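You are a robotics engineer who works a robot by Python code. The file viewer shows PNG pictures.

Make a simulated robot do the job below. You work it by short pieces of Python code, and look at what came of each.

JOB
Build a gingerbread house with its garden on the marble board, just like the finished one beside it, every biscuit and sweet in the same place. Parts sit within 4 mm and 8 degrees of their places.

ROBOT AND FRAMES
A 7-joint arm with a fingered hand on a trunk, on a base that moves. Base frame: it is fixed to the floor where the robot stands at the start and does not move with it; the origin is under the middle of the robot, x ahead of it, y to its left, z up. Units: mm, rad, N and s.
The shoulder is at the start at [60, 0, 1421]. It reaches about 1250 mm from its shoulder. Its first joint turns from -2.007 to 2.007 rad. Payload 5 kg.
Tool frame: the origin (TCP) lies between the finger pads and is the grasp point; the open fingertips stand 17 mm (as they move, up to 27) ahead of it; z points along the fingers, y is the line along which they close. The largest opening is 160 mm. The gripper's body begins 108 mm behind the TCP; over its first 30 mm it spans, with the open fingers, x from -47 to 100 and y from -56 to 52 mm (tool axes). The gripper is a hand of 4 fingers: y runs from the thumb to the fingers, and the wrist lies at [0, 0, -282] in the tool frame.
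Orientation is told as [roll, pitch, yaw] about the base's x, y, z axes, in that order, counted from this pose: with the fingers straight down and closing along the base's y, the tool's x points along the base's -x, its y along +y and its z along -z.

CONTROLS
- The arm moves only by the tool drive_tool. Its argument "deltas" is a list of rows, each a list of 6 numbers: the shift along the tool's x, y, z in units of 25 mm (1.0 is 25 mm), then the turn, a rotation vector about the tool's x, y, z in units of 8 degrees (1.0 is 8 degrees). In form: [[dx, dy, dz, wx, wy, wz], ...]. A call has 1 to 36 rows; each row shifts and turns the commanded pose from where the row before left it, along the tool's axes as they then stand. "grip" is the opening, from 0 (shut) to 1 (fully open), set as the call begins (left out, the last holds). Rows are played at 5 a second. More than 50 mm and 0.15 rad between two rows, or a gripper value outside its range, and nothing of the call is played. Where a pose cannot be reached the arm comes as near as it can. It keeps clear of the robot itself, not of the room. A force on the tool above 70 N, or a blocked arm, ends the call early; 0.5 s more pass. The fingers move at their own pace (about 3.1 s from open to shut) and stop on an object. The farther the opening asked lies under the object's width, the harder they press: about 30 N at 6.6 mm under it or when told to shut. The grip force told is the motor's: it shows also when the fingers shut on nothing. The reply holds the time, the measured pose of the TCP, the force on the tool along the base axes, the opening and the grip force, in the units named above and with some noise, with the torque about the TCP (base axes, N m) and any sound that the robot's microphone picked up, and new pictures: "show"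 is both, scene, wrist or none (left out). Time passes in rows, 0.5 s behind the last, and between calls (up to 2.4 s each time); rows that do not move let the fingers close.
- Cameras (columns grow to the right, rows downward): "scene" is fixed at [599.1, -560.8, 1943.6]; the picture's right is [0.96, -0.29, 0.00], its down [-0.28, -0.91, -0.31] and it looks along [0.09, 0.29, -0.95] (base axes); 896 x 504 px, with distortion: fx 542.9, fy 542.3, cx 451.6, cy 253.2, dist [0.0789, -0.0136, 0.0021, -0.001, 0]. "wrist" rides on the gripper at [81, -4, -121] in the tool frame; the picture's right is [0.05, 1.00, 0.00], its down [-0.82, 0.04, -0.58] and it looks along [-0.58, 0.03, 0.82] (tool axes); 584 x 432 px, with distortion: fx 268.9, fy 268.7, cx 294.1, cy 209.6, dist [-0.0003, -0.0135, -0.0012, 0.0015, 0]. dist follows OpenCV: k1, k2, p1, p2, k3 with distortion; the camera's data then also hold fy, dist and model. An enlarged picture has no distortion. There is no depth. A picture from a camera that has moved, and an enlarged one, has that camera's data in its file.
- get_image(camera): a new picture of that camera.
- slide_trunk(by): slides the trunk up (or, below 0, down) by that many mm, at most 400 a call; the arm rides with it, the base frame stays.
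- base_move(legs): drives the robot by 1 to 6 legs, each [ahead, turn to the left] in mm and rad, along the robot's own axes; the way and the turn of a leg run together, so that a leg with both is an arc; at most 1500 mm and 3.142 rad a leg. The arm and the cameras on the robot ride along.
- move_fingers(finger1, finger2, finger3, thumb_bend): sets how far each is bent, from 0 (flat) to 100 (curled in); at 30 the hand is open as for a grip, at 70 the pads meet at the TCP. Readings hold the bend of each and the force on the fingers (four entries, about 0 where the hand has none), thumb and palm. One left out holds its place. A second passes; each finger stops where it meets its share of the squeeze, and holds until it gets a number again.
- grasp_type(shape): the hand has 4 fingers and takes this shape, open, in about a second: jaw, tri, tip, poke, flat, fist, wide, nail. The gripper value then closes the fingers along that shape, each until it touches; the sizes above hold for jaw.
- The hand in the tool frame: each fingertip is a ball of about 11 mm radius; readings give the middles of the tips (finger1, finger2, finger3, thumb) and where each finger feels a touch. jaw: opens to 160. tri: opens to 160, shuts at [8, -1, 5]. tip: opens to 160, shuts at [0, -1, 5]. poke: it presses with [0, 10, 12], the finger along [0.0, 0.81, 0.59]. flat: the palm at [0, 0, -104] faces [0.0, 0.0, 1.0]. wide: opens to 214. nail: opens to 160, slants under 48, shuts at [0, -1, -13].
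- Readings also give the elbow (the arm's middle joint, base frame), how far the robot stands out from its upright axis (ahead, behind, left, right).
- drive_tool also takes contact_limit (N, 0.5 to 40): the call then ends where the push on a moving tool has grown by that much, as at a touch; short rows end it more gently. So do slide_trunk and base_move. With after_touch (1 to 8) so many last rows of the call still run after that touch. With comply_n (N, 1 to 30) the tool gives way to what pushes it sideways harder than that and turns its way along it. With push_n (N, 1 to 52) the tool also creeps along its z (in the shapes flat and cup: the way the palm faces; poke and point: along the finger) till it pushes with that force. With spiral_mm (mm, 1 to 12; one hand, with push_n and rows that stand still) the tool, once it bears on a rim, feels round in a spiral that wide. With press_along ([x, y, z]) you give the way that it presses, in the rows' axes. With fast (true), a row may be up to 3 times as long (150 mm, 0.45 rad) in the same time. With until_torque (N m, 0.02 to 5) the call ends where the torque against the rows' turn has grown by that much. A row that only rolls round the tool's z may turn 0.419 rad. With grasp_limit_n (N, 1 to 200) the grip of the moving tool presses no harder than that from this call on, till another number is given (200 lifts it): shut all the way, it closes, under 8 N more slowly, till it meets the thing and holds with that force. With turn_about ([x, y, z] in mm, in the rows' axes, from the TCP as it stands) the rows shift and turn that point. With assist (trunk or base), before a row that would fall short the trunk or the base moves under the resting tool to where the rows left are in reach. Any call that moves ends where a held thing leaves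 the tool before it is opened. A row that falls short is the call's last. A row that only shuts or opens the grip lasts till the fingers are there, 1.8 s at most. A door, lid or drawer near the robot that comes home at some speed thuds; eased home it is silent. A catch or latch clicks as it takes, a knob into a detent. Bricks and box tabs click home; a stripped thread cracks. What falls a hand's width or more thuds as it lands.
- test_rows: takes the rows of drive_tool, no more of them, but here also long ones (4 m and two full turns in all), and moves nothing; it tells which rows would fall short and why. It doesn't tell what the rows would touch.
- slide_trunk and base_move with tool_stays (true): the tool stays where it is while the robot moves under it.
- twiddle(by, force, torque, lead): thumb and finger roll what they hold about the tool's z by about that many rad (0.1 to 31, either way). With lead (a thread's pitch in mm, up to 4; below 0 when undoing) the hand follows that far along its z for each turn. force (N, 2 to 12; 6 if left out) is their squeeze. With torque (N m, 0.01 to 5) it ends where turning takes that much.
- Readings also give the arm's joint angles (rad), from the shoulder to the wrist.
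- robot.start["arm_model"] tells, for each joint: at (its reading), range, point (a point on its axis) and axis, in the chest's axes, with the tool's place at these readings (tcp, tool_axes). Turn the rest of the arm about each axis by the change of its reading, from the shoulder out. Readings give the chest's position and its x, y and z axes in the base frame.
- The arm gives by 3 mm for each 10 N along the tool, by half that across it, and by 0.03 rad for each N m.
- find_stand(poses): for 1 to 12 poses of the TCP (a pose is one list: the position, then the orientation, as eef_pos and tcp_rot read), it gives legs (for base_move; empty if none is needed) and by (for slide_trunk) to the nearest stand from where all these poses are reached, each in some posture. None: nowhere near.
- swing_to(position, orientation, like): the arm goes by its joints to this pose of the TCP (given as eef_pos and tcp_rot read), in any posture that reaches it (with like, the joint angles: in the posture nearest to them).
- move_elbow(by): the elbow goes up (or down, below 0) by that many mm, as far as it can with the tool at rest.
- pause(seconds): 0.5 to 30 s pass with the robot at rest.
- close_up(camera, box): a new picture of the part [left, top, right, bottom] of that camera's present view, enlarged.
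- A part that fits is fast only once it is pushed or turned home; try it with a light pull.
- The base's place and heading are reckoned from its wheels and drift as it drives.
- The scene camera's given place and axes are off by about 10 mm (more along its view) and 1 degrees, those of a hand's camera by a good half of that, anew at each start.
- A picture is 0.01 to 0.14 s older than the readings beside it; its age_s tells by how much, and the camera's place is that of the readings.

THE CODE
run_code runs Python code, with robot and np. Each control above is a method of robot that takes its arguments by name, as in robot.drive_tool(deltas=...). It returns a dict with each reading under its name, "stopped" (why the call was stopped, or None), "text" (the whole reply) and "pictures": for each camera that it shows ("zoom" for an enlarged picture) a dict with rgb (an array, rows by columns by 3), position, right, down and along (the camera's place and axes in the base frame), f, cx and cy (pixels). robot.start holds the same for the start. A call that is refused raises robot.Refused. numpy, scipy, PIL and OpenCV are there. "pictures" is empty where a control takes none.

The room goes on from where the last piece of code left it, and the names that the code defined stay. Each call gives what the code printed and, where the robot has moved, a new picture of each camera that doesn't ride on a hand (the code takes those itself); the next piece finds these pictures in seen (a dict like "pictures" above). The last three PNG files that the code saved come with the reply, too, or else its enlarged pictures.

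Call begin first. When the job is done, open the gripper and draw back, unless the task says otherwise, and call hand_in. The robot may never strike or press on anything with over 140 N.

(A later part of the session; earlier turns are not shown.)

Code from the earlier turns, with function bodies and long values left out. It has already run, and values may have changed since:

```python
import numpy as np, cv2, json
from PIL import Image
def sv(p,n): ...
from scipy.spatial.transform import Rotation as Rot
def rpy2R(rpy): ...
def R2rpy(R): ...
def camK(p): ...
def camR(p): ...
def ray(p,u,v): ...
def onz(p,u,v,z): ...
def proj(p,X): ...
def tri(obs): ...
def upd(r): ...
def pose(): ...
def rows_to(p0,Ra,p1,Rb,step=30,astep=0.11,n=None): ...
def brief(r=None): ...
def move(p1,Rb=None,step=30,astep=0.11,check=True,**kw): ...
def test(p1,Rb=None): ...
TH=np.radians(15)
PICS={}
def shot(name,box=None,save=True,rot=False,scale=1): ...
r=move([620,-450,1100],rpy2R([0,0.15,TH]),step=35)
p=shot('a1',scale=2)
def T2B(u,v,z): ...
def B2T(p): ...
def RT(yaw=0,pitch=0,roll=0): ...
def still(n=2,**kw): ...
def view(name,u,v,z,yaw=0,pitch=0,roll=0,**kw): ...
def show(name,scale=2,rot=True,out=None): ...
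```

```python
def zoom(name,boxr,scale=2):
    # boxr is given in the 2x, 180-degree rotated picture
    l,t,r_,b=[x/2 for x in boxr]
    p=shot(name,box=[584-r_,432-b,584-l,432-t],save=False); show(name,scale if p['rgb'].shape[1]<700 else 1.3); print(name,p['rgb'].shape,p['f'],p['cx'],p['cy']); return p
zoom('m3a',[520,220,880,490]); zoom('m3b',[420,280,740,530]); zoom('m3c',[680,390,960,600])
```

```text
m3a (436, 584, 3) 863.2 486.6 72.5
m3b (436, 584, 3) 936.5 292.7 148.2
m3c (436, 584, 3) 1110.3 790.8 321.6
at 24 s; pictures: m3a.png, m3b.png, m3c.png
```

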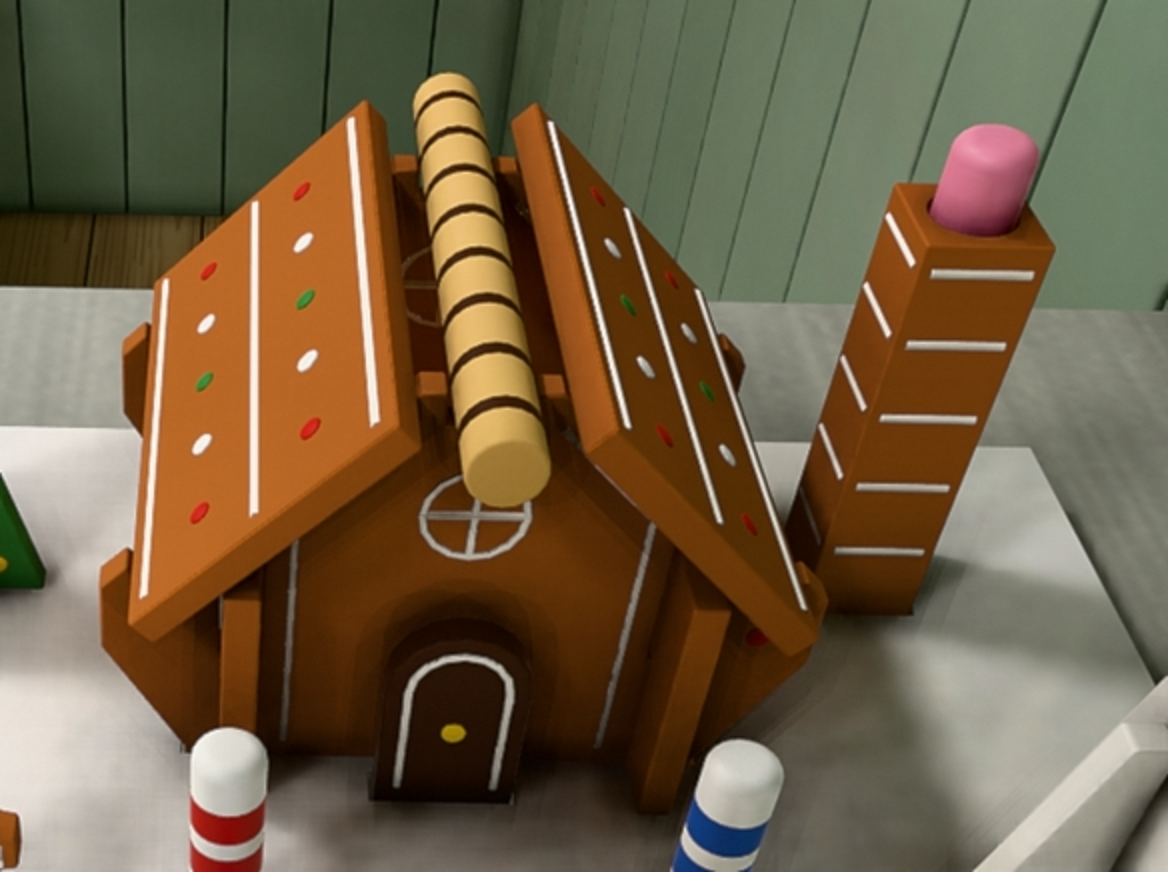

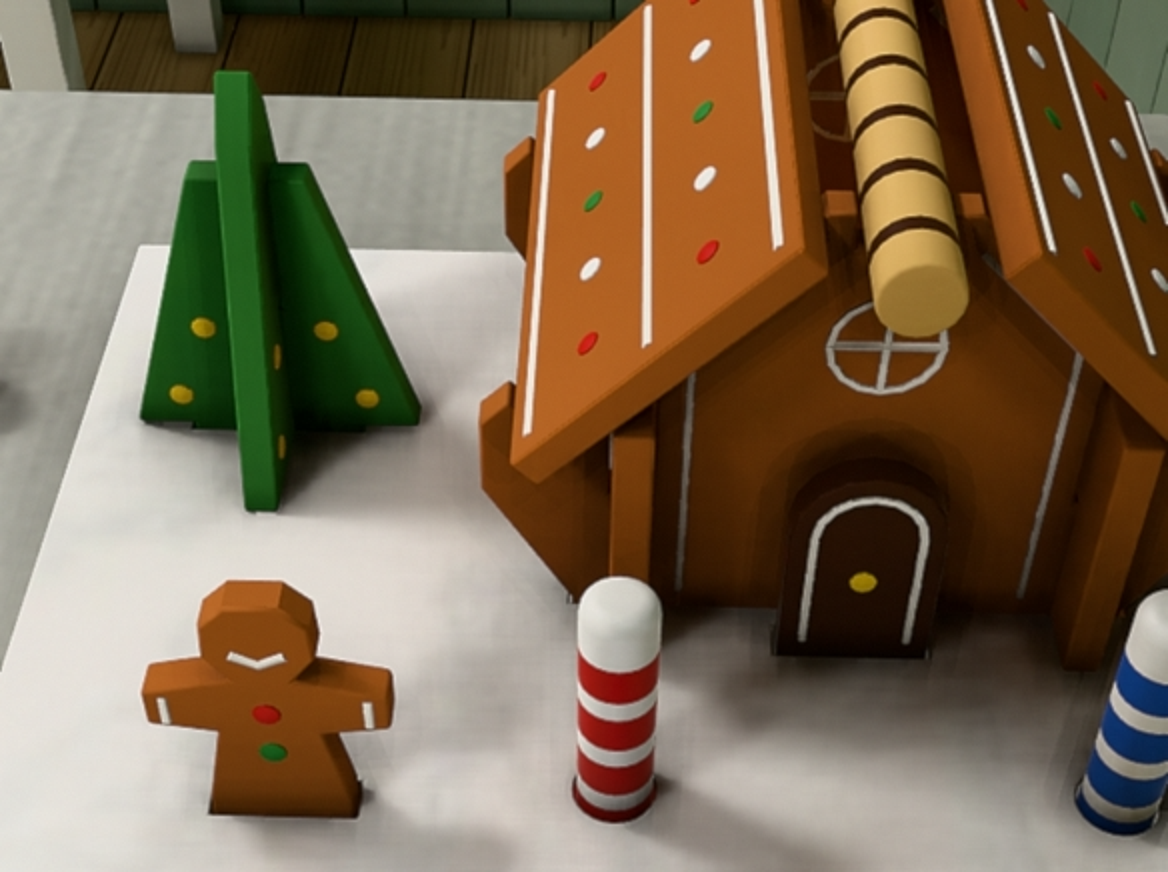

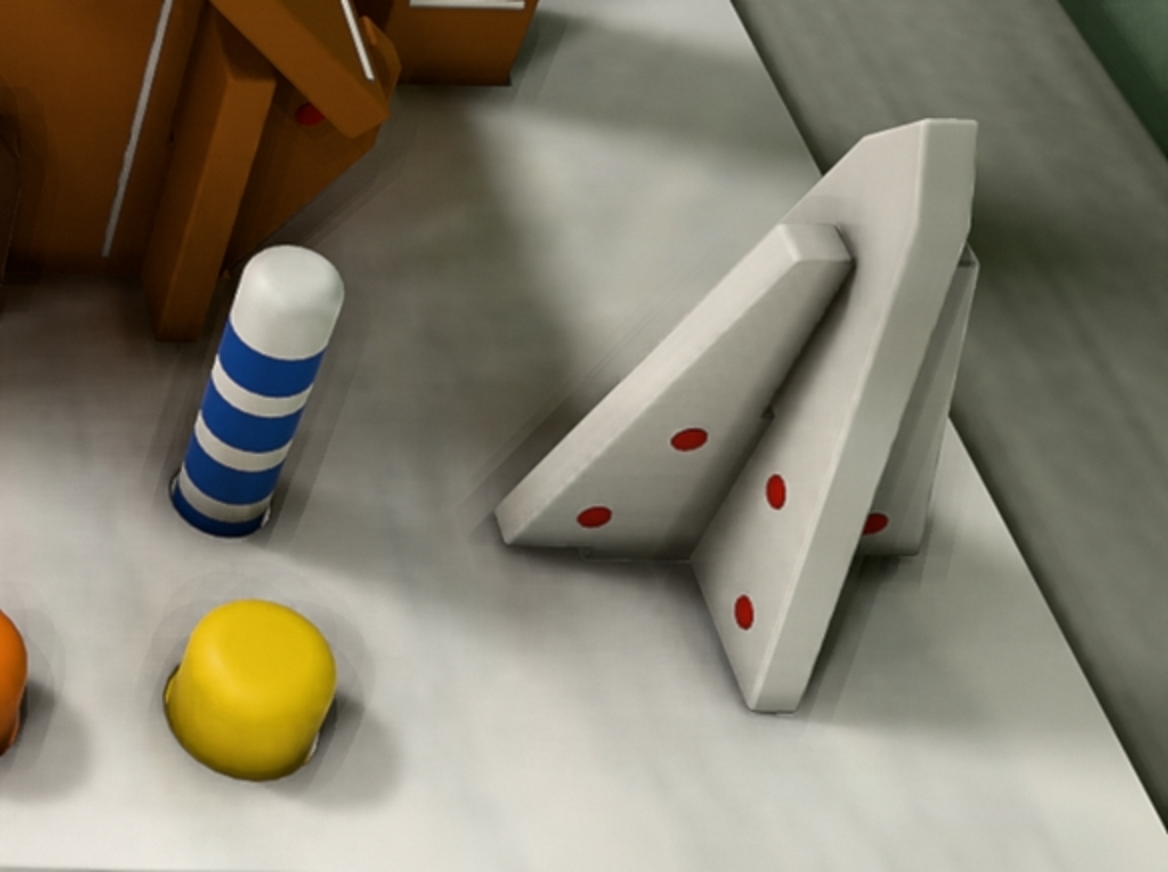

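```python
P=PICS
def t2(*obs):
    X,e=tri([(P[n],u/2,v/2) for n,u,v in obs]); return B2T(X),e
def rr(n,u,v): return (n,1168-u,864-v)
print('blue top',t2(('b1',177,460),rr('b1',1168-177,864-460)) if 0 else '')
print('red top',t2(('b1',321,662),('a1',382,640)))
print('hole mid',t2(('b3',548,221),('b4',281,192),rr('m1',1152,733)))
print('orange',t2(('b4',950,160),rr('m1',519,770),rr('m2',511,615)))
print('tab corner',t2(('b4',1143,89),rr('m1',308,837),rr('m2',202,748)))
print('tab corner2',t2(('b1',38,91),('a1',96,204)))
print('board c',t2(('b3',858,186),('b4',554,160),rr('m1',903,768)))
print('rack c',t2(('b1',227,155),('a1',273,266)))
print('pink model',t2(rr('m1',553,208),rr('m2',568,168),rr('m3',827,266)))
for n,uv in dict(chim=(543,785),purple=(275,660),yellow=(790,635),waf1=(312,731),waf2=(527,725)).items(): print(n,B2T(onz(P['b3'],uv[0]/2,uv[1]/2,805)))
print('blue',B2T(onz(P['b1'],235/2,435/2,805)),'wall',B2T(onz(P['b1'],600/2,803/2,805)))
```

```text
blue top 
red top (array([ 817.039, -760.436,  891.32 ]), [0.79, 0.79])
hole mid (array([ 541.642, -204.502,  831.311]), [1.81, 0.85, 1.29])
orange (array([504.317, 235.858, 845.744]), [2.26, 1.33, 1.9])
tab corner (array([440.401, 385.05 , 816.124]), [0.82, 1.73, 1.87])
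tab corner2 (array([ 470.37 , -950.665,  814.302]), [1.4, 1.4])
board c (array([513.758, -23.489, 832.622]), [1.78, 0.6, 1.81])
rack c (array([ 506.468, -821.563,  830.403]), [0.63, 0.63])
pink model (array([833.633, 226.066, 966.936]), [1.37, 1.33, 0.87])
chim [ 952.178 -197.174  805.   ]
purple [ 850.937 -396.542  805.   ]
yellow [818.154 -18.567 805.   ]
waf1 [ 909.915 -372.818  805.   ]
waf2 [ 899.144 -210.646  805.   ]
blue [ 693.127 -852.431  805.   ] wall [1034.252 -561.72   805.   ]
at 24 s; pictures: none, as the robot has not moved
```

```python
move(T2B(640,-20,1200),RT(90,0)); brief()
r=upd(robot.swing_to(position=list(T2B(600,-100,1200)),orientation=list(R2rpy(RT(0,15))),like=[0.147,0.929,0.583,1.805,-0.541,0.96,-1.103])); print(r['text'])
```

```text
t 25.2 pos [621.4, 148.1, 1199.2] rot [-0.003, -0.004, 1.833] F [0.0, -0.3, -0.7] w 213.6 gf 0.0 stop None
clock: 31.4
eef_pos: [605.6, 59.3, 1199.2]
tcp_rot: [-0.004, 0.26, 0.263]
force: [-0.5, 0.3, -0.8]
wrist_torque: [0.0, -0.01, 0.02]
grip_width: 213.6
gripper_force: 0.1
shape: wide
bend: [8.0, 8.0, 8.0, 0.0]
finger forces: [0.0, 0.1, 0.1, 0.1, 0.0, 0.1]
fingertips: [[29.9, 117.7, -11.3], [-0.9, 118.0, -10.9], [-30.8, 118.5, -10.6], [0.4, -120.4, -16.0]]
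joint angles: [0.361, 0.675, 0.634, 1.92, -0.48, 0.984, -1.29]
elbow: [388.0, -93.7, 1789.2]
trunk travel left (down, up): [-776.0, 214.0]
robot x, y, heading: [-0.3, -0.6, 0.005]
stands out: [744.0, 310.0, 350.0, 350.0]
chest position: [0.5, 0.2, 1421.2]
chest axes: [[1.0, 0.0, -0.0001], [0.0, 1.0, -0.0003], [0.0001, 0.0003, 1.0]]
at 31 s; pictures: scene
```

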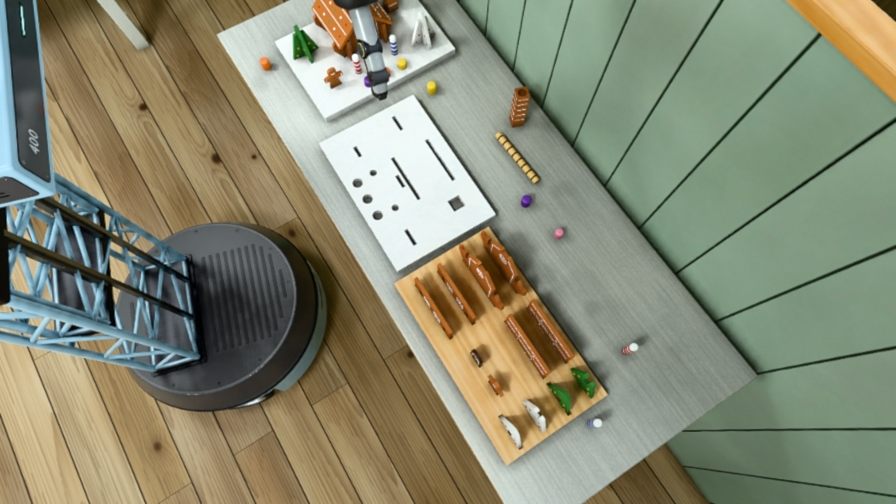

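```python
if pose()[0][2]>1150:
    r=upd(robot.base_move(legs=[[0,-1.25],[321,0],[0,1.25+0.28]])); print(r['text'])
```

```text
clock: 40.9
eef_pos: [674.7, -76.8, 1201.5]
tcp_rot: [-0.003, 0.26, 0.552]
force: [0.1, 1.3, 0.9]
wrist_torque: [0.0, 0.01, 0.03]
grip_width: 213.6
gripper_force: 0.2
shape: wide
bend: [8.0, 8.0, 8.0, 0.0]
finger forces: [0.0, 0.1, 0.0, 0.1, 0.0, 0.0]
fingertips: [[29.9, 117.7, -11.3], [-0.9, 118.0, -10.9], [-30.8, 118.5, -10.6], [0.4, -120.4, -16.0]]
joint angles: [0.361, 0.674, 0.634, 1.92, -0.478, 0.988, -1.292]
elbow: [509.2, -285.7, 1789.1]
trunk travel left (down, up): [-776.0, 214.0]
robot x, y, heading: [112.5, -305.3, 0.286]
stands out: [744.0, 310.0, 350.0, 350.0]
chest position: [111.2, -302.4, 1421.0]
chest axes: [[0.9596, 0.2814, 0.0], [-0.2814, 0.9596, 0.0], [0.0, 0.0, 1.0]]
at 41 s; pictures: scene
```

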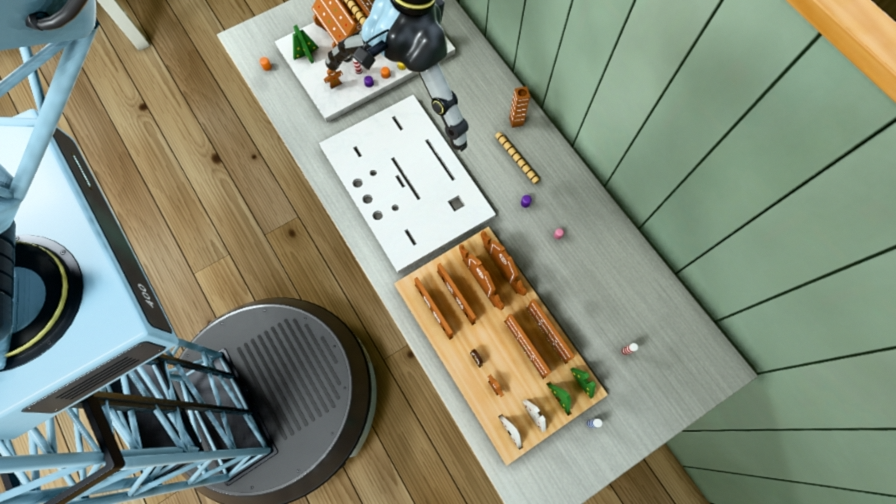

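```python
TH=np.radians(16)
r=upd(robot.slide_trunk(by=-200,tool_stays=True)); print(r['text'])
view('c1',640,-215,1020,0,25,scale=2)
```

```text
clock: 44.4
eef_pos: [674.6, -77.7, 1201.2]
tcp_rot: [0.0, 0.261, 0.548]
force: [-0.4, 0.8, 0.0]
wrist_torque: [-0.01, -0.02, -0.01]
grip_width: 213.6
gripper_force: 0.0
shape: wide
bend: [8.0, 8.0, 8.0, 0.0]
finger forces: [0.1, 0.1, 0.0, 0.0, 0.1, 0.0]
fingertips: [[29.9, 117.7, -11.3], [-0.9, 118.0, -10.9], [-30.8, 118.5, -10.6], [0.4, -120.4, -16.0]]
joint angles: [0.463, 0.426, 0.756, 1.787, -0.293, 1.318, -1.435]
elbow: [403.5, -298.5, 1663.4]
trunk travel left (down, up): [-576.0, 414.0]
robot x, y, heading: [112.5, -305.3, 0.286]
stands out: [739.0, 310.0, 350.0, 350.0]
chest position: [111.1, -304.4, 1222.1]
chest axes: [[0.9598, 0.2805, 0.0], [-0.2805, 0.9598, -0.0001], [0.0, 0.0001, 1.0]]
c1 [ 641.886 -216.515 1019.5  ] [-0.006, 0.435, 0.28] [0.276, 0.759, 0.602, 1.733, -0.311, 1.21, -1.115] [535.2, -261.1, 1557.8]
at 46 s; pictures: scene, c1.png
```

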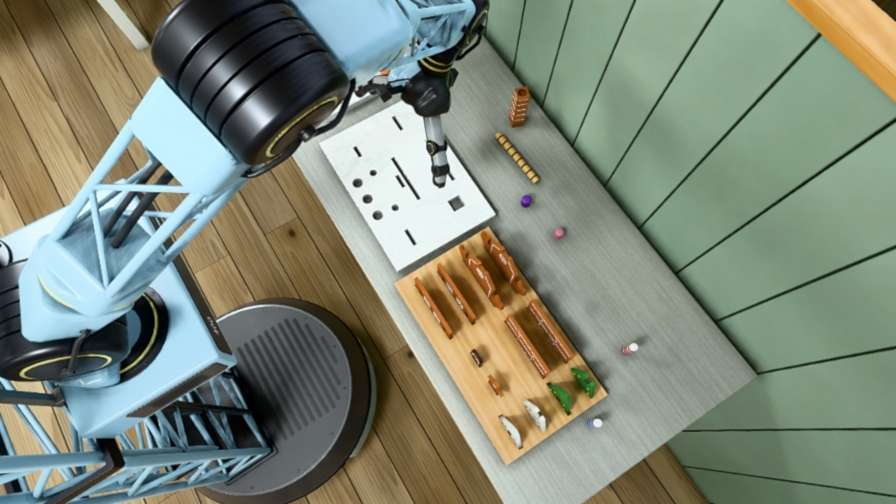

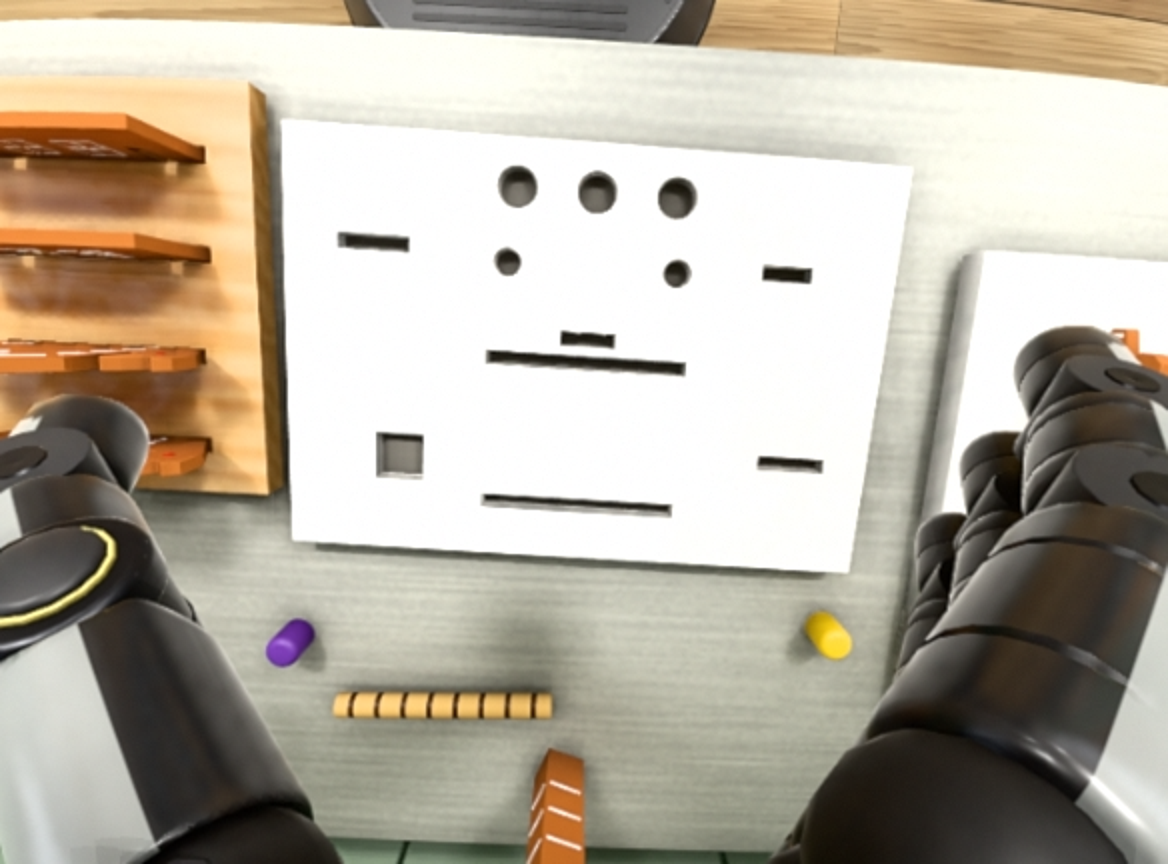

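```python
cv=[('c2',590,-205,960,0,0),('c3',620,-205,940,0,15),('c4',600,-260,980,45,10),('c5',640,-270,1000,90,5),('c6',590,-205,1040,0,10),
    ('c7',600,-150,980,-45,10),('c8',640,-140,1000,-90,0),('c9',640,-190,960,-90,20),('c10',690,-205,1000,-175,0),('c11',660,-160,980,-135,10)]
for n,u,v,z,y,pi in cv:
    t=test(T2B(u,v,z),RT(y,pi))
    if not t.startswith('every'): print(n,t); continue
    view(n,u,v,z,y,pi,save=False)
ims=[P[n]['rgb'] for n in ['c1']+[c[0] for c in cv] if n in P]
while len(ims)%3: ims.append(ims[0]*0)
Image.fromarray(np.vstack([np.hstack(ims[i:i+3]) for i in range(0,len(ims),3)])).save('cal.png')
```

```text
c2 [ 589.346 -201.658  958.6  ] [0.003, 0.004, 0.274] [0.192, 0.562, 0.492, 2.182, -0.527, 0.515, -0.859] [465.1, -237.7, 1624.3]
c3 [ 618.901 -206.699  940.8  ] [0.003, 0.258, 0.284] [0.255, 0.756, 0.567, 1.927, -0.426, 0.855, -1.011] [538.3, -252.7, 1560.2]
c4 [ 601.529 -259.663  979.2  ] [-0.001, 0.174, 1.061] [0.389, 0.639, 0.691, 2.079, -0.681, 0.831, -1.583] [492.7, -297.0, 1600.8]
c5 [ 639.583 -269.534 1001.1  ] [0.001, 0.089, 1.854] [0.565, 0.675, 0.881, 2.07, -0.852, 0.831, -2.278] [498.1, -348.9, 1594.0]
c6 [ 590.497 -204.172 1041.7  ] [0.0, 0.173, 0.275] [0.335, 0.524, 0.661, 2.042, -0.346, 0.874, -1.028] [448.6, -274.7, 1634.1]
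c7 [ 598.708 -150.143  978.7  ] [-0.004, 0.176, -0.498] [0.147, 0.588, 0.471, 2.059, -0.173, 0.646, -0.379] [469.8, -220.2, 1613.8]
c8 [ 640.639 -141.048  998.9  ] [0.006, 0.003, -1.295] [-0.197, 0.52, 0.138, 2.012, -0.12, 0.611, 0.424] [417.2, -150.4, 1631.6]
c9 [ 639.728 -188.849  961.   ] [-0.004, 0.351, -1.294] [0.248, 0.611, 0.37, 2.087, 0.316, 0.476, -0.215] [485.4, -258.1, 1606.9]
c10 [ 691.14  -205.463  999.9  ] [0.0, 0.005, -2.779] [-0.497, 0.595, -0.396, 1.925, 0.344, 0.684, 1.388] [402.3, -79.7, 1611.3]
c11 [ 658.175 -161.161  979.   ] [0.0, 0.172, -2.08] [-0.283, 0.52, -0.07, 2.089, 0.321, 0.405, 0.731] [408.7, -137.1, 1633.0]
at 73 s; pictures: scene, cal.png
```

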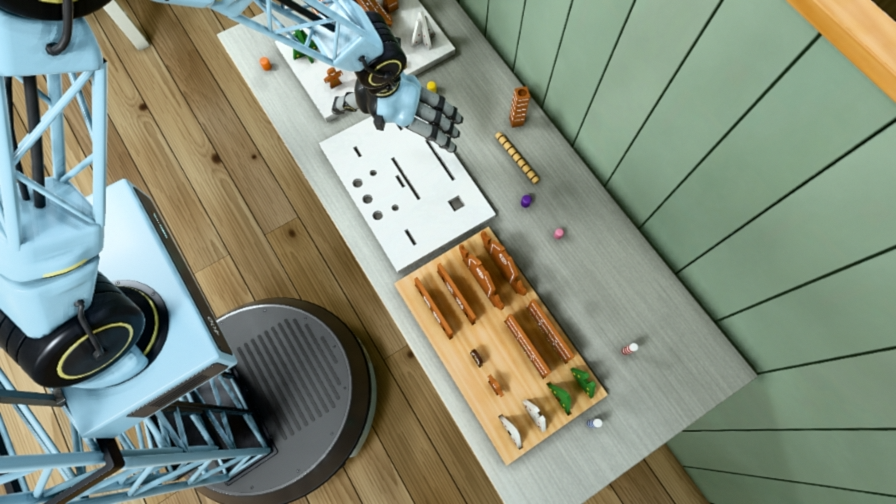

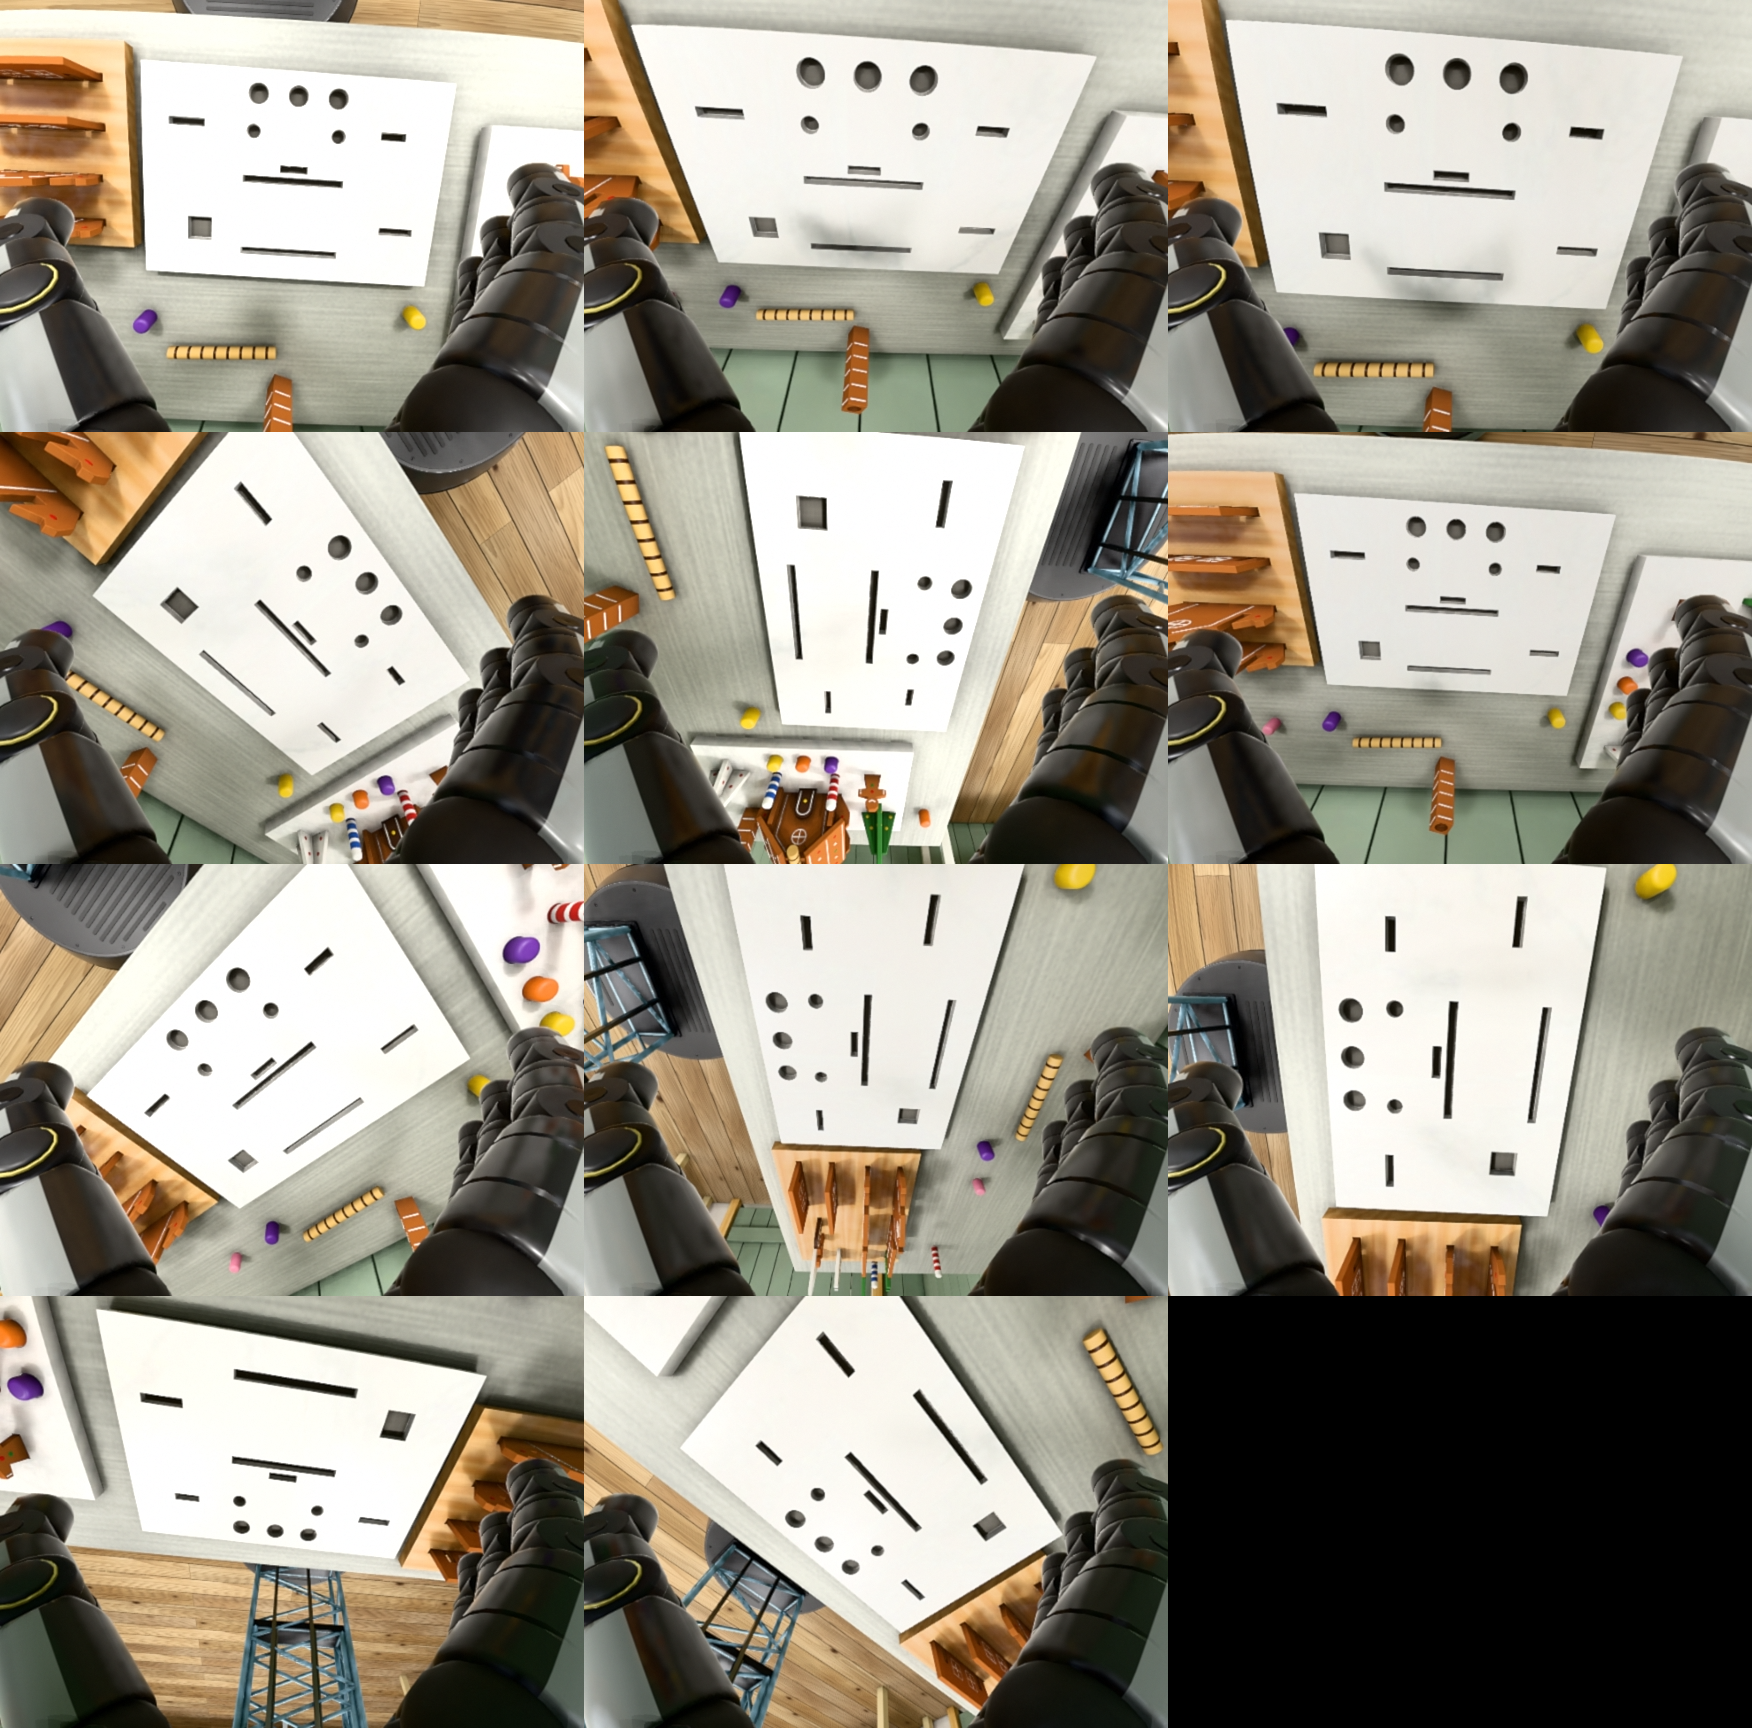

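```python
for i in range(5):
    r=upd(robot.pause(seconds=0.5)); brief(r)
    p=robot.get_image(camera='wrist')['pictures']['wrist']; print('   ',p['position'],p['along'],p['right'])
print(repr(p['dist']),p['right'].tolist())
for n in ['c1','c2','c5','c10']:
    p=P[n]; t,R=p['tcp']; print(n,R.T@(p['position']-t),(R.T@camR(p).T).T.ravel())
```

```text
t 73.1 pos [677.1, 26.6, 978.9] rot [0.0, 0.172, -2.08] F [-0.1, -0.1, 0.2] w 213.6 gf 0.1 stop None
    [ 700.8   79.8 1112. ] [-0.182 -0.387 -0.904] [ 0.897 -0.443  0.009]
t 73.6 pos [677.1, 26.6, 978.9] rot [0.0, 0.172, -2.08] F [0.9, -0.1, 1.0] w 213.6 gf 0.0 stop None
    [ 700.8   79.8 1112. ] [-0.182 -0.388 -0.904] [ 0.897 -0.443  0.009]
t 74.1 pos [677.1, 26.6, 978.9] rot [0.0, 0.172, -2.08] F [-0.5, 0.3, -0.6] w 213.6 gf 0.0 stop None
    [ 700.8   79.8 1112.1] [-0.182 -0.388 -0.904] [ 0.897 -0.443  0.009]
t 74.7 pos [677.1, 26.6, 978.9] rot [0.0, 0.172, -2.08] F [0.1, 0.3, 0.4] w 213.6 gf 0.0 stop None
    [ 700.8   79.8 1112. ] [-0.182 -0.388 -0.904] [ 0.897 -0.443  0.009]
t 75.2 pos [677.1, 26.6, 978.9] rot [0.0, 0.172, -2.08] F [0.5, -0.1, 0.0] w 213.6 gf 0.1 stop None
    [ 700.8   79.8 1112.1] [-0.182 -0.388 -0.904] [ 0.897 -0.443  0.009]
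array([-0.   , -0.013, -0.001,  0.002,  0.   ]) [0.8967, -0.4425, 0.0088]
c1 [  81.869   -3.203 -119.404] [ 0.052  0.999 -0.001 -0.814  0.042 -0.579 -0.579  0.03   0.815]
c2 [  81.639   -5.29  -120.391] [ 0.052  0.999 -0.001 -0.815  0.042 -0.578 -0.577  0.031  0.816]
c5 [  81.978   -4.422 -119.893] [ 0.052  0.999 -0.001 -0.815  0.042 -0.577 -0.577  0.031  0.816]
c10 [  80.557   -3.252 -120.799] [ 0.051  0.999 -0.002 -0.815  0.04  -0.579 -0.578  0.031  0.816]
at 75 s; pictures: scene
```

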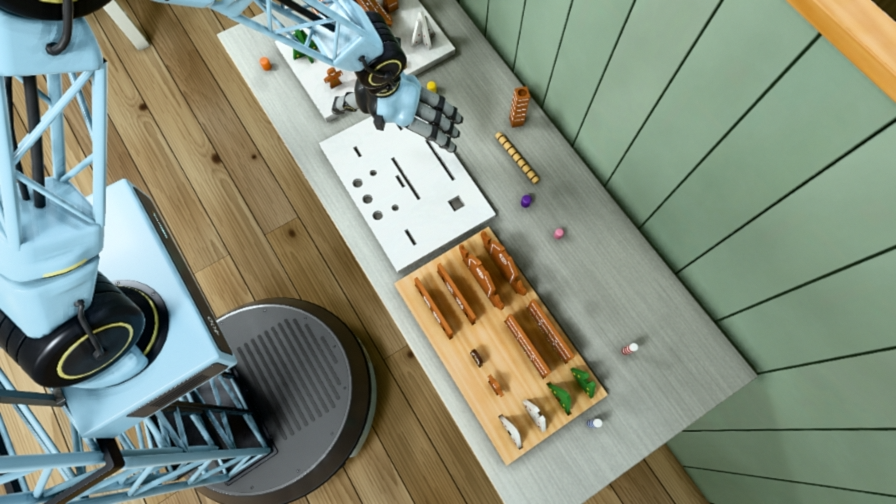

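```python
from scipy import ndimage as ndi
from scipy.optimize import least_squares
CAL={'d':np.zeros(6)}
def cor(p,d=None):
    d=CAL['d'] if d is None else d
    Rc=camR(p); U,_,Vt=np.linalg.svd(Rc); Rc=U@Vt
    q=dict(p); q['position']=np.array(p['position'])+Rc.T@d[:3]
    Rn=Rot.from_rotvec(d[3:6]).as_matrix()@Rc
    q['right'],q['down'],q['along']=Rn; return q
def TB(X):
    X=np.asarray(X,float); c,s=np.cos(TH),np.sin(TH); return X@np.array([[c,s,0],[-s,c,0],[0,0,1]])
def BT(X):
    X=np.asarray(X,float); c,s=np.cos(TH),np.sin(TH); return X@np.array([[c,s,0],[-s,c,0],[0,0,1]]).T
def projf(p,X):
    c=(np.asarray(X,float)-p['position'])@camR(p).T
    x=c[...,0]/c[...,2];y=c[...,1]/c[...,2]
    k1,k2,p1,p2,k3=np.array(p.get('dist',np.zeros(5)),float); r2=x*x+y*y; f=1+k1*r2+k2*r2**2+k3*r2**3
    xd=x*f+2*p1*x*y+p2*(r2+2*x*x); yd=y*f+p1*(r2+2*y*y)+2*p2*x*y
    return np.stack([p['f']*xd+p['cx'],p.get('fy',p['f'])*yd+p['cy']],-1)
def sample(p,Xt):
    uv=projf(p,TB(Xt)).astype(np.float32)
    return cv2.remap(p['rgb'],uv[...,0],uv[...,1],cv2.INTER_CUBIC)
names0={'g0':(598,97),'g1':(518,93),'g2':(677,99),'sB':(508,131),'sR':(677,137),'tW':(373,121),'man':(787,137),'door':(588,170),'gF':(586,181),'gB':(577,253),'chim':(400,227),'tG':(790,232)}
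names0={k:(u/2,v) for k,(u,v) in names0.items()}
FT={k:BT(onz(P['c1'],*uv,830)) for k,uv in names0.items()}
SZ={'g0':(24,24),'g1':(24,24),'g2':(24,24),'sB':(16,16),'sR':(16,16),'tW':(10,44),'man':(10,30),'door':(9,33),'gF':(9,124),'gB':(9,124),'chim':(30,30),'tG':(10,44)}
def blob(p,k,c,res=0.2,mar=7):
    su,sv_=SZ[k]; a=np.arange(-su/2-mar,su/2+mar,res); b=np.arange(-sv_/2-mar,sv_/2+mar,res)
    A,B=np.meshgrid(a,b,indexing='ij'); X=np.stack([c[0]+A,c[1]+B,c[2]+0*A],-1)
    uv=projf(p,TB(X))
    h,w=p['rgb'].shape[:2]
    if uv.min()<1 or uv[...,0].max()>w-2 or uv[...,1].max()>h-2: return None
    g=sample(p,X).astype(float).mean(-1); bg=np.percentile(g,75)
    lo=np.percentile(g,8)
    m=g<bg-max(0.3*(bg-lo),15); m=ndi.binary_fill_holes(m); L,n=ndi.label(m)
    if n==0: return None
    best=None
    for i in range(1,n+1):
        mm=L==i; ar=mm.sum()*res*res; ex=su*sv_*(0.785 if k[0] in 'gs' and su==sv_ else 1)
        cc=np.array([A[mm].mean(),B[mm].mean()])
        if 0.7<ar/ex<1.5 and not(mm[0].any() or mm[-1].any() or mm[:,0].any() or mm[:,-1].any()):
            if best is None or np.hypot(*cc)<np.hypot(*best[0]): best=(cc,ar,np.sqrt(A[mm].var()),np.sqrt(B[mm].var()))
    if best is None: return None
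    cc=best[0]; return projf(p,TB([c[0]+cc[0],c[1]+cc[1],c[2]])),best[1:]
CN=['c%d'%i for i in range(1,12)]; KS=list(FT)
def calib():
    obs=[]
    for n in CN:
        p=cor(P[n])
        for k in KS:
            b=blob(p,k,FT[k])
            if b is not None: obs.append((n,k,b[0],b[1]))
    def res(x):
        ps={n:cor(P[n],x[:6]) for n in CN}
        return np.concatenate([projf(ps[n],TB([*x[7+2*KS.index(k):9+2*KS.index(k)],x[6]]))-uv for n,k,uv,_ in obs])
    x0=np.concatenate([CAL['d'],[FT['g0'][2]],*[FT[k][:2] for k in KS]])
    s=least_squares(res,x0,loss='soft_l1',f_scale=0.3,x_scale='jac'); x=s.x
    CAL['d']=x[:6]
    for i,k in enumerate(KS): FT[k]=np.array([*x[7+2*i:9+2*i],x[6]])
    e=res(x).reshape(-1,2); print(len(obs),x[:3],np.degrees(x[3:6]),x[6],'rms',np.sqrt((e**2).mean()))
    return obs,e
for it in range(4): obs,e=calib()
for n in CN:
    m=np.array([o[0]==n for o in obs]); print(n,m.sum(),e[m].mean(0),e[m].std(0))
for k in KS: print(k,FT[k],np.median([o[3] for o in obs if o[1]==k],0)*[1,12**.5,12**.5])
```

```text
49 [ 6.589 -0.696 -2.037] [-0.838  0.073  0.009] 840.8676287609933 rms 0.2218261522774112
132 [ 6.56  -4.125 -4.309] [-0.431 -0.037  0.483] 838.9152258252544 rms 0.5333136129474075
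132 [ 6.588 -4.112 -4.261] [-0.435 -0.032  0.477] 838.9320884586141 rms 0.5344179044671611
132 [ 6.578 -4.125 -4.256] [-0.433 -0.034  0.478] 838.9273808214045 rms 0.5343500149198787
c1 12 [-0.523  0.105] [0.163 0.186]
c2 12 [ 0.194 -0.199] [0.327 0.108]
c3 12 [-0.583  0.608] [0.261 0.267]
c4 12 [0.157 0.083] [0.178 0.201]
c5 12 [0.653 0.332] [0.153 0.424]
c6 12 [-0.173 -0.213] [0.303 0.207]
c7 12 [-0.864  0.007] [0.235 0.104]
c8 12 [ 0.08  -0.174] [0.23  0.342]
c9 12 [ 1.099 -0.743] [0.165 0.183]
c10 12 [-0.382  0.471] [0.241 0.315]
c11 12 [ 0.635 -0.093] [0.2   0.141]
g0 [ 537.812 -207.598  838.927] [421.92   20.141  19.987]
g1 [ 537.458 -253.577  838.927] [423.24   20.042  20.165]
g2 [ 538.2   -161.718  838.927] [425.76   20.151  20.096]
sB [ 579.438 -257.936  838.927] [206.76   13.931  14.127]
sR [ 580.187 -158.025  838.927] [209.08   14.159  14.134]
tW [ 572.834 -335.987  838.927] [372.04    9.102  41.269]
man [576.684 -92.937 838.927] [271.12    9.202  29.408]
door [ 621.732 -208.25   838.927] [294.68    8.853  33.166]
gF [ 635.622 -208.296  838.927] [1083.08     8.961  121.62 ]
gB [ 725.752 -209.656  838.927] [1131.12     9.363  121.445]
chim [ 699.975 -321.093  838.927] [870.2    29.279  29.555]
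tG [691.683 -76.916 838.927] [393.      9.445  41.692]
at 75 s; pictures: none, as the robot has not moved
```

```python
def orth(M):
    U,_,Vt=np.linalg.svd(M); return U@Vt
# nominal camera in tool
allp=[p for n,p in P.items() if 'dist' in p]
tc=np.mean([p['tcp'][1].T@(p['position']-p['tcp'][0]) for p in allp],0)
Rtc=orth(np.mean([camR(p)@p['tcp'][1] for p in allp],0))
print(tc,Rtc,np.std([p['tcp'][1].T@(p['position']-p['tcp'][0]) for p in allp],0))
print(np.array([Rot.from_matrix(orth(camR(p)@p['tcp'][1])@Rtc.T).as_rotvec() for p in allp]).std(0))
def mix(p,w):
    q=dict(p); t,R=p['tcp']; q['position']=(1-w)*p['position']+w*(t+R@tc); return q
for w in [0,0.25,0.5,0.75,1]:
    def res(x):
        ps={n:cor(mix(P[n],w),x[:6]) for n in CN}
        return np.concatenate([projf(ps[n],TB([*x[7+2*KS.index(k):9+2*KS.index(k)],x[6]]))-uv for n,k,uv,_ in obs])
    x0=np.concatenate([CAL['d'],[FT['g0'][2]],*[FT[k][:2] for k in KS]])
    s=least_squares(res,x0,x_scale='jac'); x=s.x
    print(w,x[:3],np.degrees(x[3:6]),x[6],np.sqrt((s.fun**2).mean()))
# free position error per view
def res(x):
    ps={}
    for i,n in enumerate(CN):
        q=dict(P[n]); q['position']=q['position']+x[31+3*i:34+3*i]; ps[n]=cor(q,x[:6])
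    return np.concatenate([np.concatenate([projf(ps[n],TB([*x[7+2*KS.index(k):9+2*KS.index(k)],x[6]]))-uv for n,k,uv,_ in obs])/0.15,x[31:]/0.7])
s=least_squares(res,np.concatenate([x0,np.zeros(33)]),x_scale='jac'); x=s.x
print(x[:3],np.degrees(x[3:6]),x[6],np.sqrt((s.fun[:264]**2).mean())*.15)
for i,n in enumerate(CN): print(n,x[31+3*i:34+3*i],mix(P[n],1)['position']-P[n]['position'])
```

```text
[  81.016   -4.246 -119.817] [[ 0.052  0.999 -0.   ]
 [-0.815  0.042 -0.577]
 [-0.576  0.03   0.817]] [0.781 0.937 1.02 ]
[0.001 0.001 0.002]
0 [ 7.013 -4.178 -3.812] [-0.466  0.051  0.347] 838.3574953145388 0.5275014659375146
0.25 [ 7.025 -3.306 -4.455] [-0.564  0.041  0.374] 838.7699159321775 0.43542067432274634
0.5 [ 7.043 -2.432 -5.211] [-0.66   0.031  0.401] 839.1703926366646 0.3992769719884924
0.75 [ 7.065 -1.555 -6.078] [-0.756  0.022  0.427] 839.5589067551099 0.43264783049430255
1 [ 7.092 -0.675 -7.056] [-0.851  0.013  0.453] 839.9354153997912 0.5217062887413719
[ 7.518 -4.211 -1.447] [-0.492  0.219 -0.319] 837.9538331312385 0.16881626893781795
c1 [ 0.406 -0.525 -0.38 ] [ 1.2   -0.738  0.021]
c2 [-0.236 -0.259 -0.336] [ 0.314  1.174 -0.573]
c3 [ 0.73  -0.538  0.029] [ 0.237 -1.306  0.01 ]
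c4 [-0.407  0.34  -0.342] [ 1.186 -0.154 -1.262]
c5 [-0.966  0.186 -0.522] [-0.434  0.864 -0.161]
c6 [-0.324 -0.432  0.959] [0.095 0.643 2.774]
c7 [ 0.057 -0.828  0.034] [-0.343  0.469  0.467]
c8 [-0.165  0.582  0.621] [0.459 0.856 0.032]
c9 [0.886 0.884 0.165] [ 1.346  2.117 -0.017]
c10 [-1.069  0.503 -0.772] [ 0.081  1.094 -0.979]
c11 [1.09  0.088 0.544] [ 1.507  0.559 -1.185]
at 75 s; pictures: none, as the robot has not moved
```

```python
from PIL import ImageDraw
oldFT={k:TB(v) for k,v in FT.items()}
TH=np.radians(15.45)
FT={k:BT(v) for k,v in oldFT.items()}
def mixp(p):
    q=dict(p); t,R=p['tcp']; q['position']=0.5*np.array(p['position'])+0.5*(t+R@tc)
    Rc=orth(0.5*camR(p)+0.5*Rtc@R.T); q['right'],q['down'],q['along']=Rc; return q
def res(x):
    ps={}
    for i,n in enumerate(CN):
        q=mixp(P[n]); q['position']=q['position']+x[31+3*i:34+3*i]; ps[n]=cor(q,x[:6])
    return np.concatenate([np.concatenate([projf(ps[n],TB([*x[7+2*KS.index(k):9+2*KS.index(k)],x[6]]))-uv for n,k,uv,_ in obs])/0.2,x[31:]/0.4])
x0=np.concatenate([CAL['d'],[FT['g0'][2]],*[FT[k][:2] for k in KS]])
s=least_squares(res,np.concatenate([x0,np.zeros(33)]),x_scale='jac'); x=s.x
print(x[:3],np.degrees(x[3:6]),x[6],np.sqrt((s.fun[:264]**2).mean())*.2,x[31:].std())
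print('sd',np.sqrt(np.diag(np.linalg.inv(s.jac.T@s.jac)))[:9])
CAL['d']=x[:6]
for i,k in enumerate(KS): FT[k]=np.array([*x[7+2*i:9+2*i],x[6]]); print(k,FT[k])
def C(n): return cor(mixp(P[n]))
def look(name,Xt,half=60,save=False):
    p=shot('_tmp',save=False); q=C('_tmp'); X=TB(Xt); uv=projf(q,X); d=(X-q['position'])@q['along']
    h=max(half*q['f']/d,36); w=h*584/432
    cx=np.clip(uv[0],w,584-w); cy=np.clip(uv[1],h,432-h)
    z=shot(name,box=[int(round(max(cx-w,0))),int(round(max(cy-h,0))),int(round(min(cx+w,584))),int(round(min(cy+h,432)))],save=False)
    P[name+'_f']=p
    if save: show(name)
    return z
AX={'u':0,'v':1,'z':2}
def rect(p,h,v,hr,vr,val,s=6,out=None,grid=10,marks=()):
    # rectified view on an axis plane of the table frame; h,v axis names; ranges may be descending
    if isinstance(p,str): p=C(p)
    nh=int(abs(hr[1]-hr[0])*s); nv=int(abs(vr[1]-vr[0])*s)
    a=hr[0]+(np.arange(nh)+.5)/nh*(hr[1]-hr[0]); b=vr[0]+(np.arange(nv)+.5)/nv*(vr[1]-vr[0])
    X=np.full((nv,nh,3),float(val)); X[...,AX[h]]=a[None]; X[...,AX[v]]=b[:,None]
    im=Image.fromarray(sample(p,X)); d=ImageDraw.Draw(im,'RGBA')
    fx=lambda t:(t-hr[0])/(hr[1]-hr[0])*nh; fy=lambda t:(t-vr[0])/(vr[1]-vr[0])*nv
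    for t in np.arange(np.ceil(min(hr)/grid)*grid,max(hr),grid): d.line([fx(t),0,fx(t),nv],fill=(0,255,255,70)); d.text((fx(t)+2,1),'%g'%t,fill=(0,0,255,255))
    for t in np.arange(np.ceil(min(vr)/grid)*grid,max(vr),grid): d.line([0,fy(t),nh,fy(t)],fill=(0,255,255,70)); d.text((1,fy(t)+1),'%g'%t,fill=(0,0,255,255))
    for m in marks: d.line([(fx(x),fy(y)) for x,y in m],fill=(255,0,255,255))
    if out: im.save(out+'.png')
    return im
view('r0',640,-500,1030,0,25,save=False)
view('r1',560,-520,1000,0,0,save=False); look('r1a',[740,-500,880],90,True); look('r1b',[590,-500,860],75,True); show('r1')
```

```text
[ 7.308 -3.512 -3.652] [-0.483  0.145 -0.182] 838.9262349566233 0.16764884681108494 0.3966529952765733
sd [0.519 0.497 1.439 0.001 0.002 0.004 0.956 0.436 0.43 ]
g0 [ 540.363 -201.149  838.926]
g1 [ 539.889 -247.029  838.926]
g2 [ 540.866 -155.299  838.926]
sB [ 581.755 -251.481  838.926]
sR [ 582.796 -151.721  838.926]
tW [ 574.968 -329.334  838.926]
man [579.463 -86.696 838.926]
door [ 624.159 -201.963  838.926]
gF [ 638.143 -202.122  838.926]
gB [ 727.971 -203.375  838.926]
chim [ 701.754 -314.637  838.926]
tG [694.357 -70.906 838.926]
r0 [ 641.853 -500.162 1030.3  ] [0.0, 0.439, 0.275] [0.564, 0.71, 0.407, 1.693, -0.354, 1.253, -1.56] [516.8, -367.6, 1572.8]
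r1 [ 559.977 -518.618 1001.   ] [0.001, 0.003, 0.266] [0.785, 0.459, 0.438, 2.189, -0.358, 0.564, -1.634] [401.8, -395.3, 1653.9]
at 82 s; pictures: scene, r1a.png, r1b.png, r1.png
```

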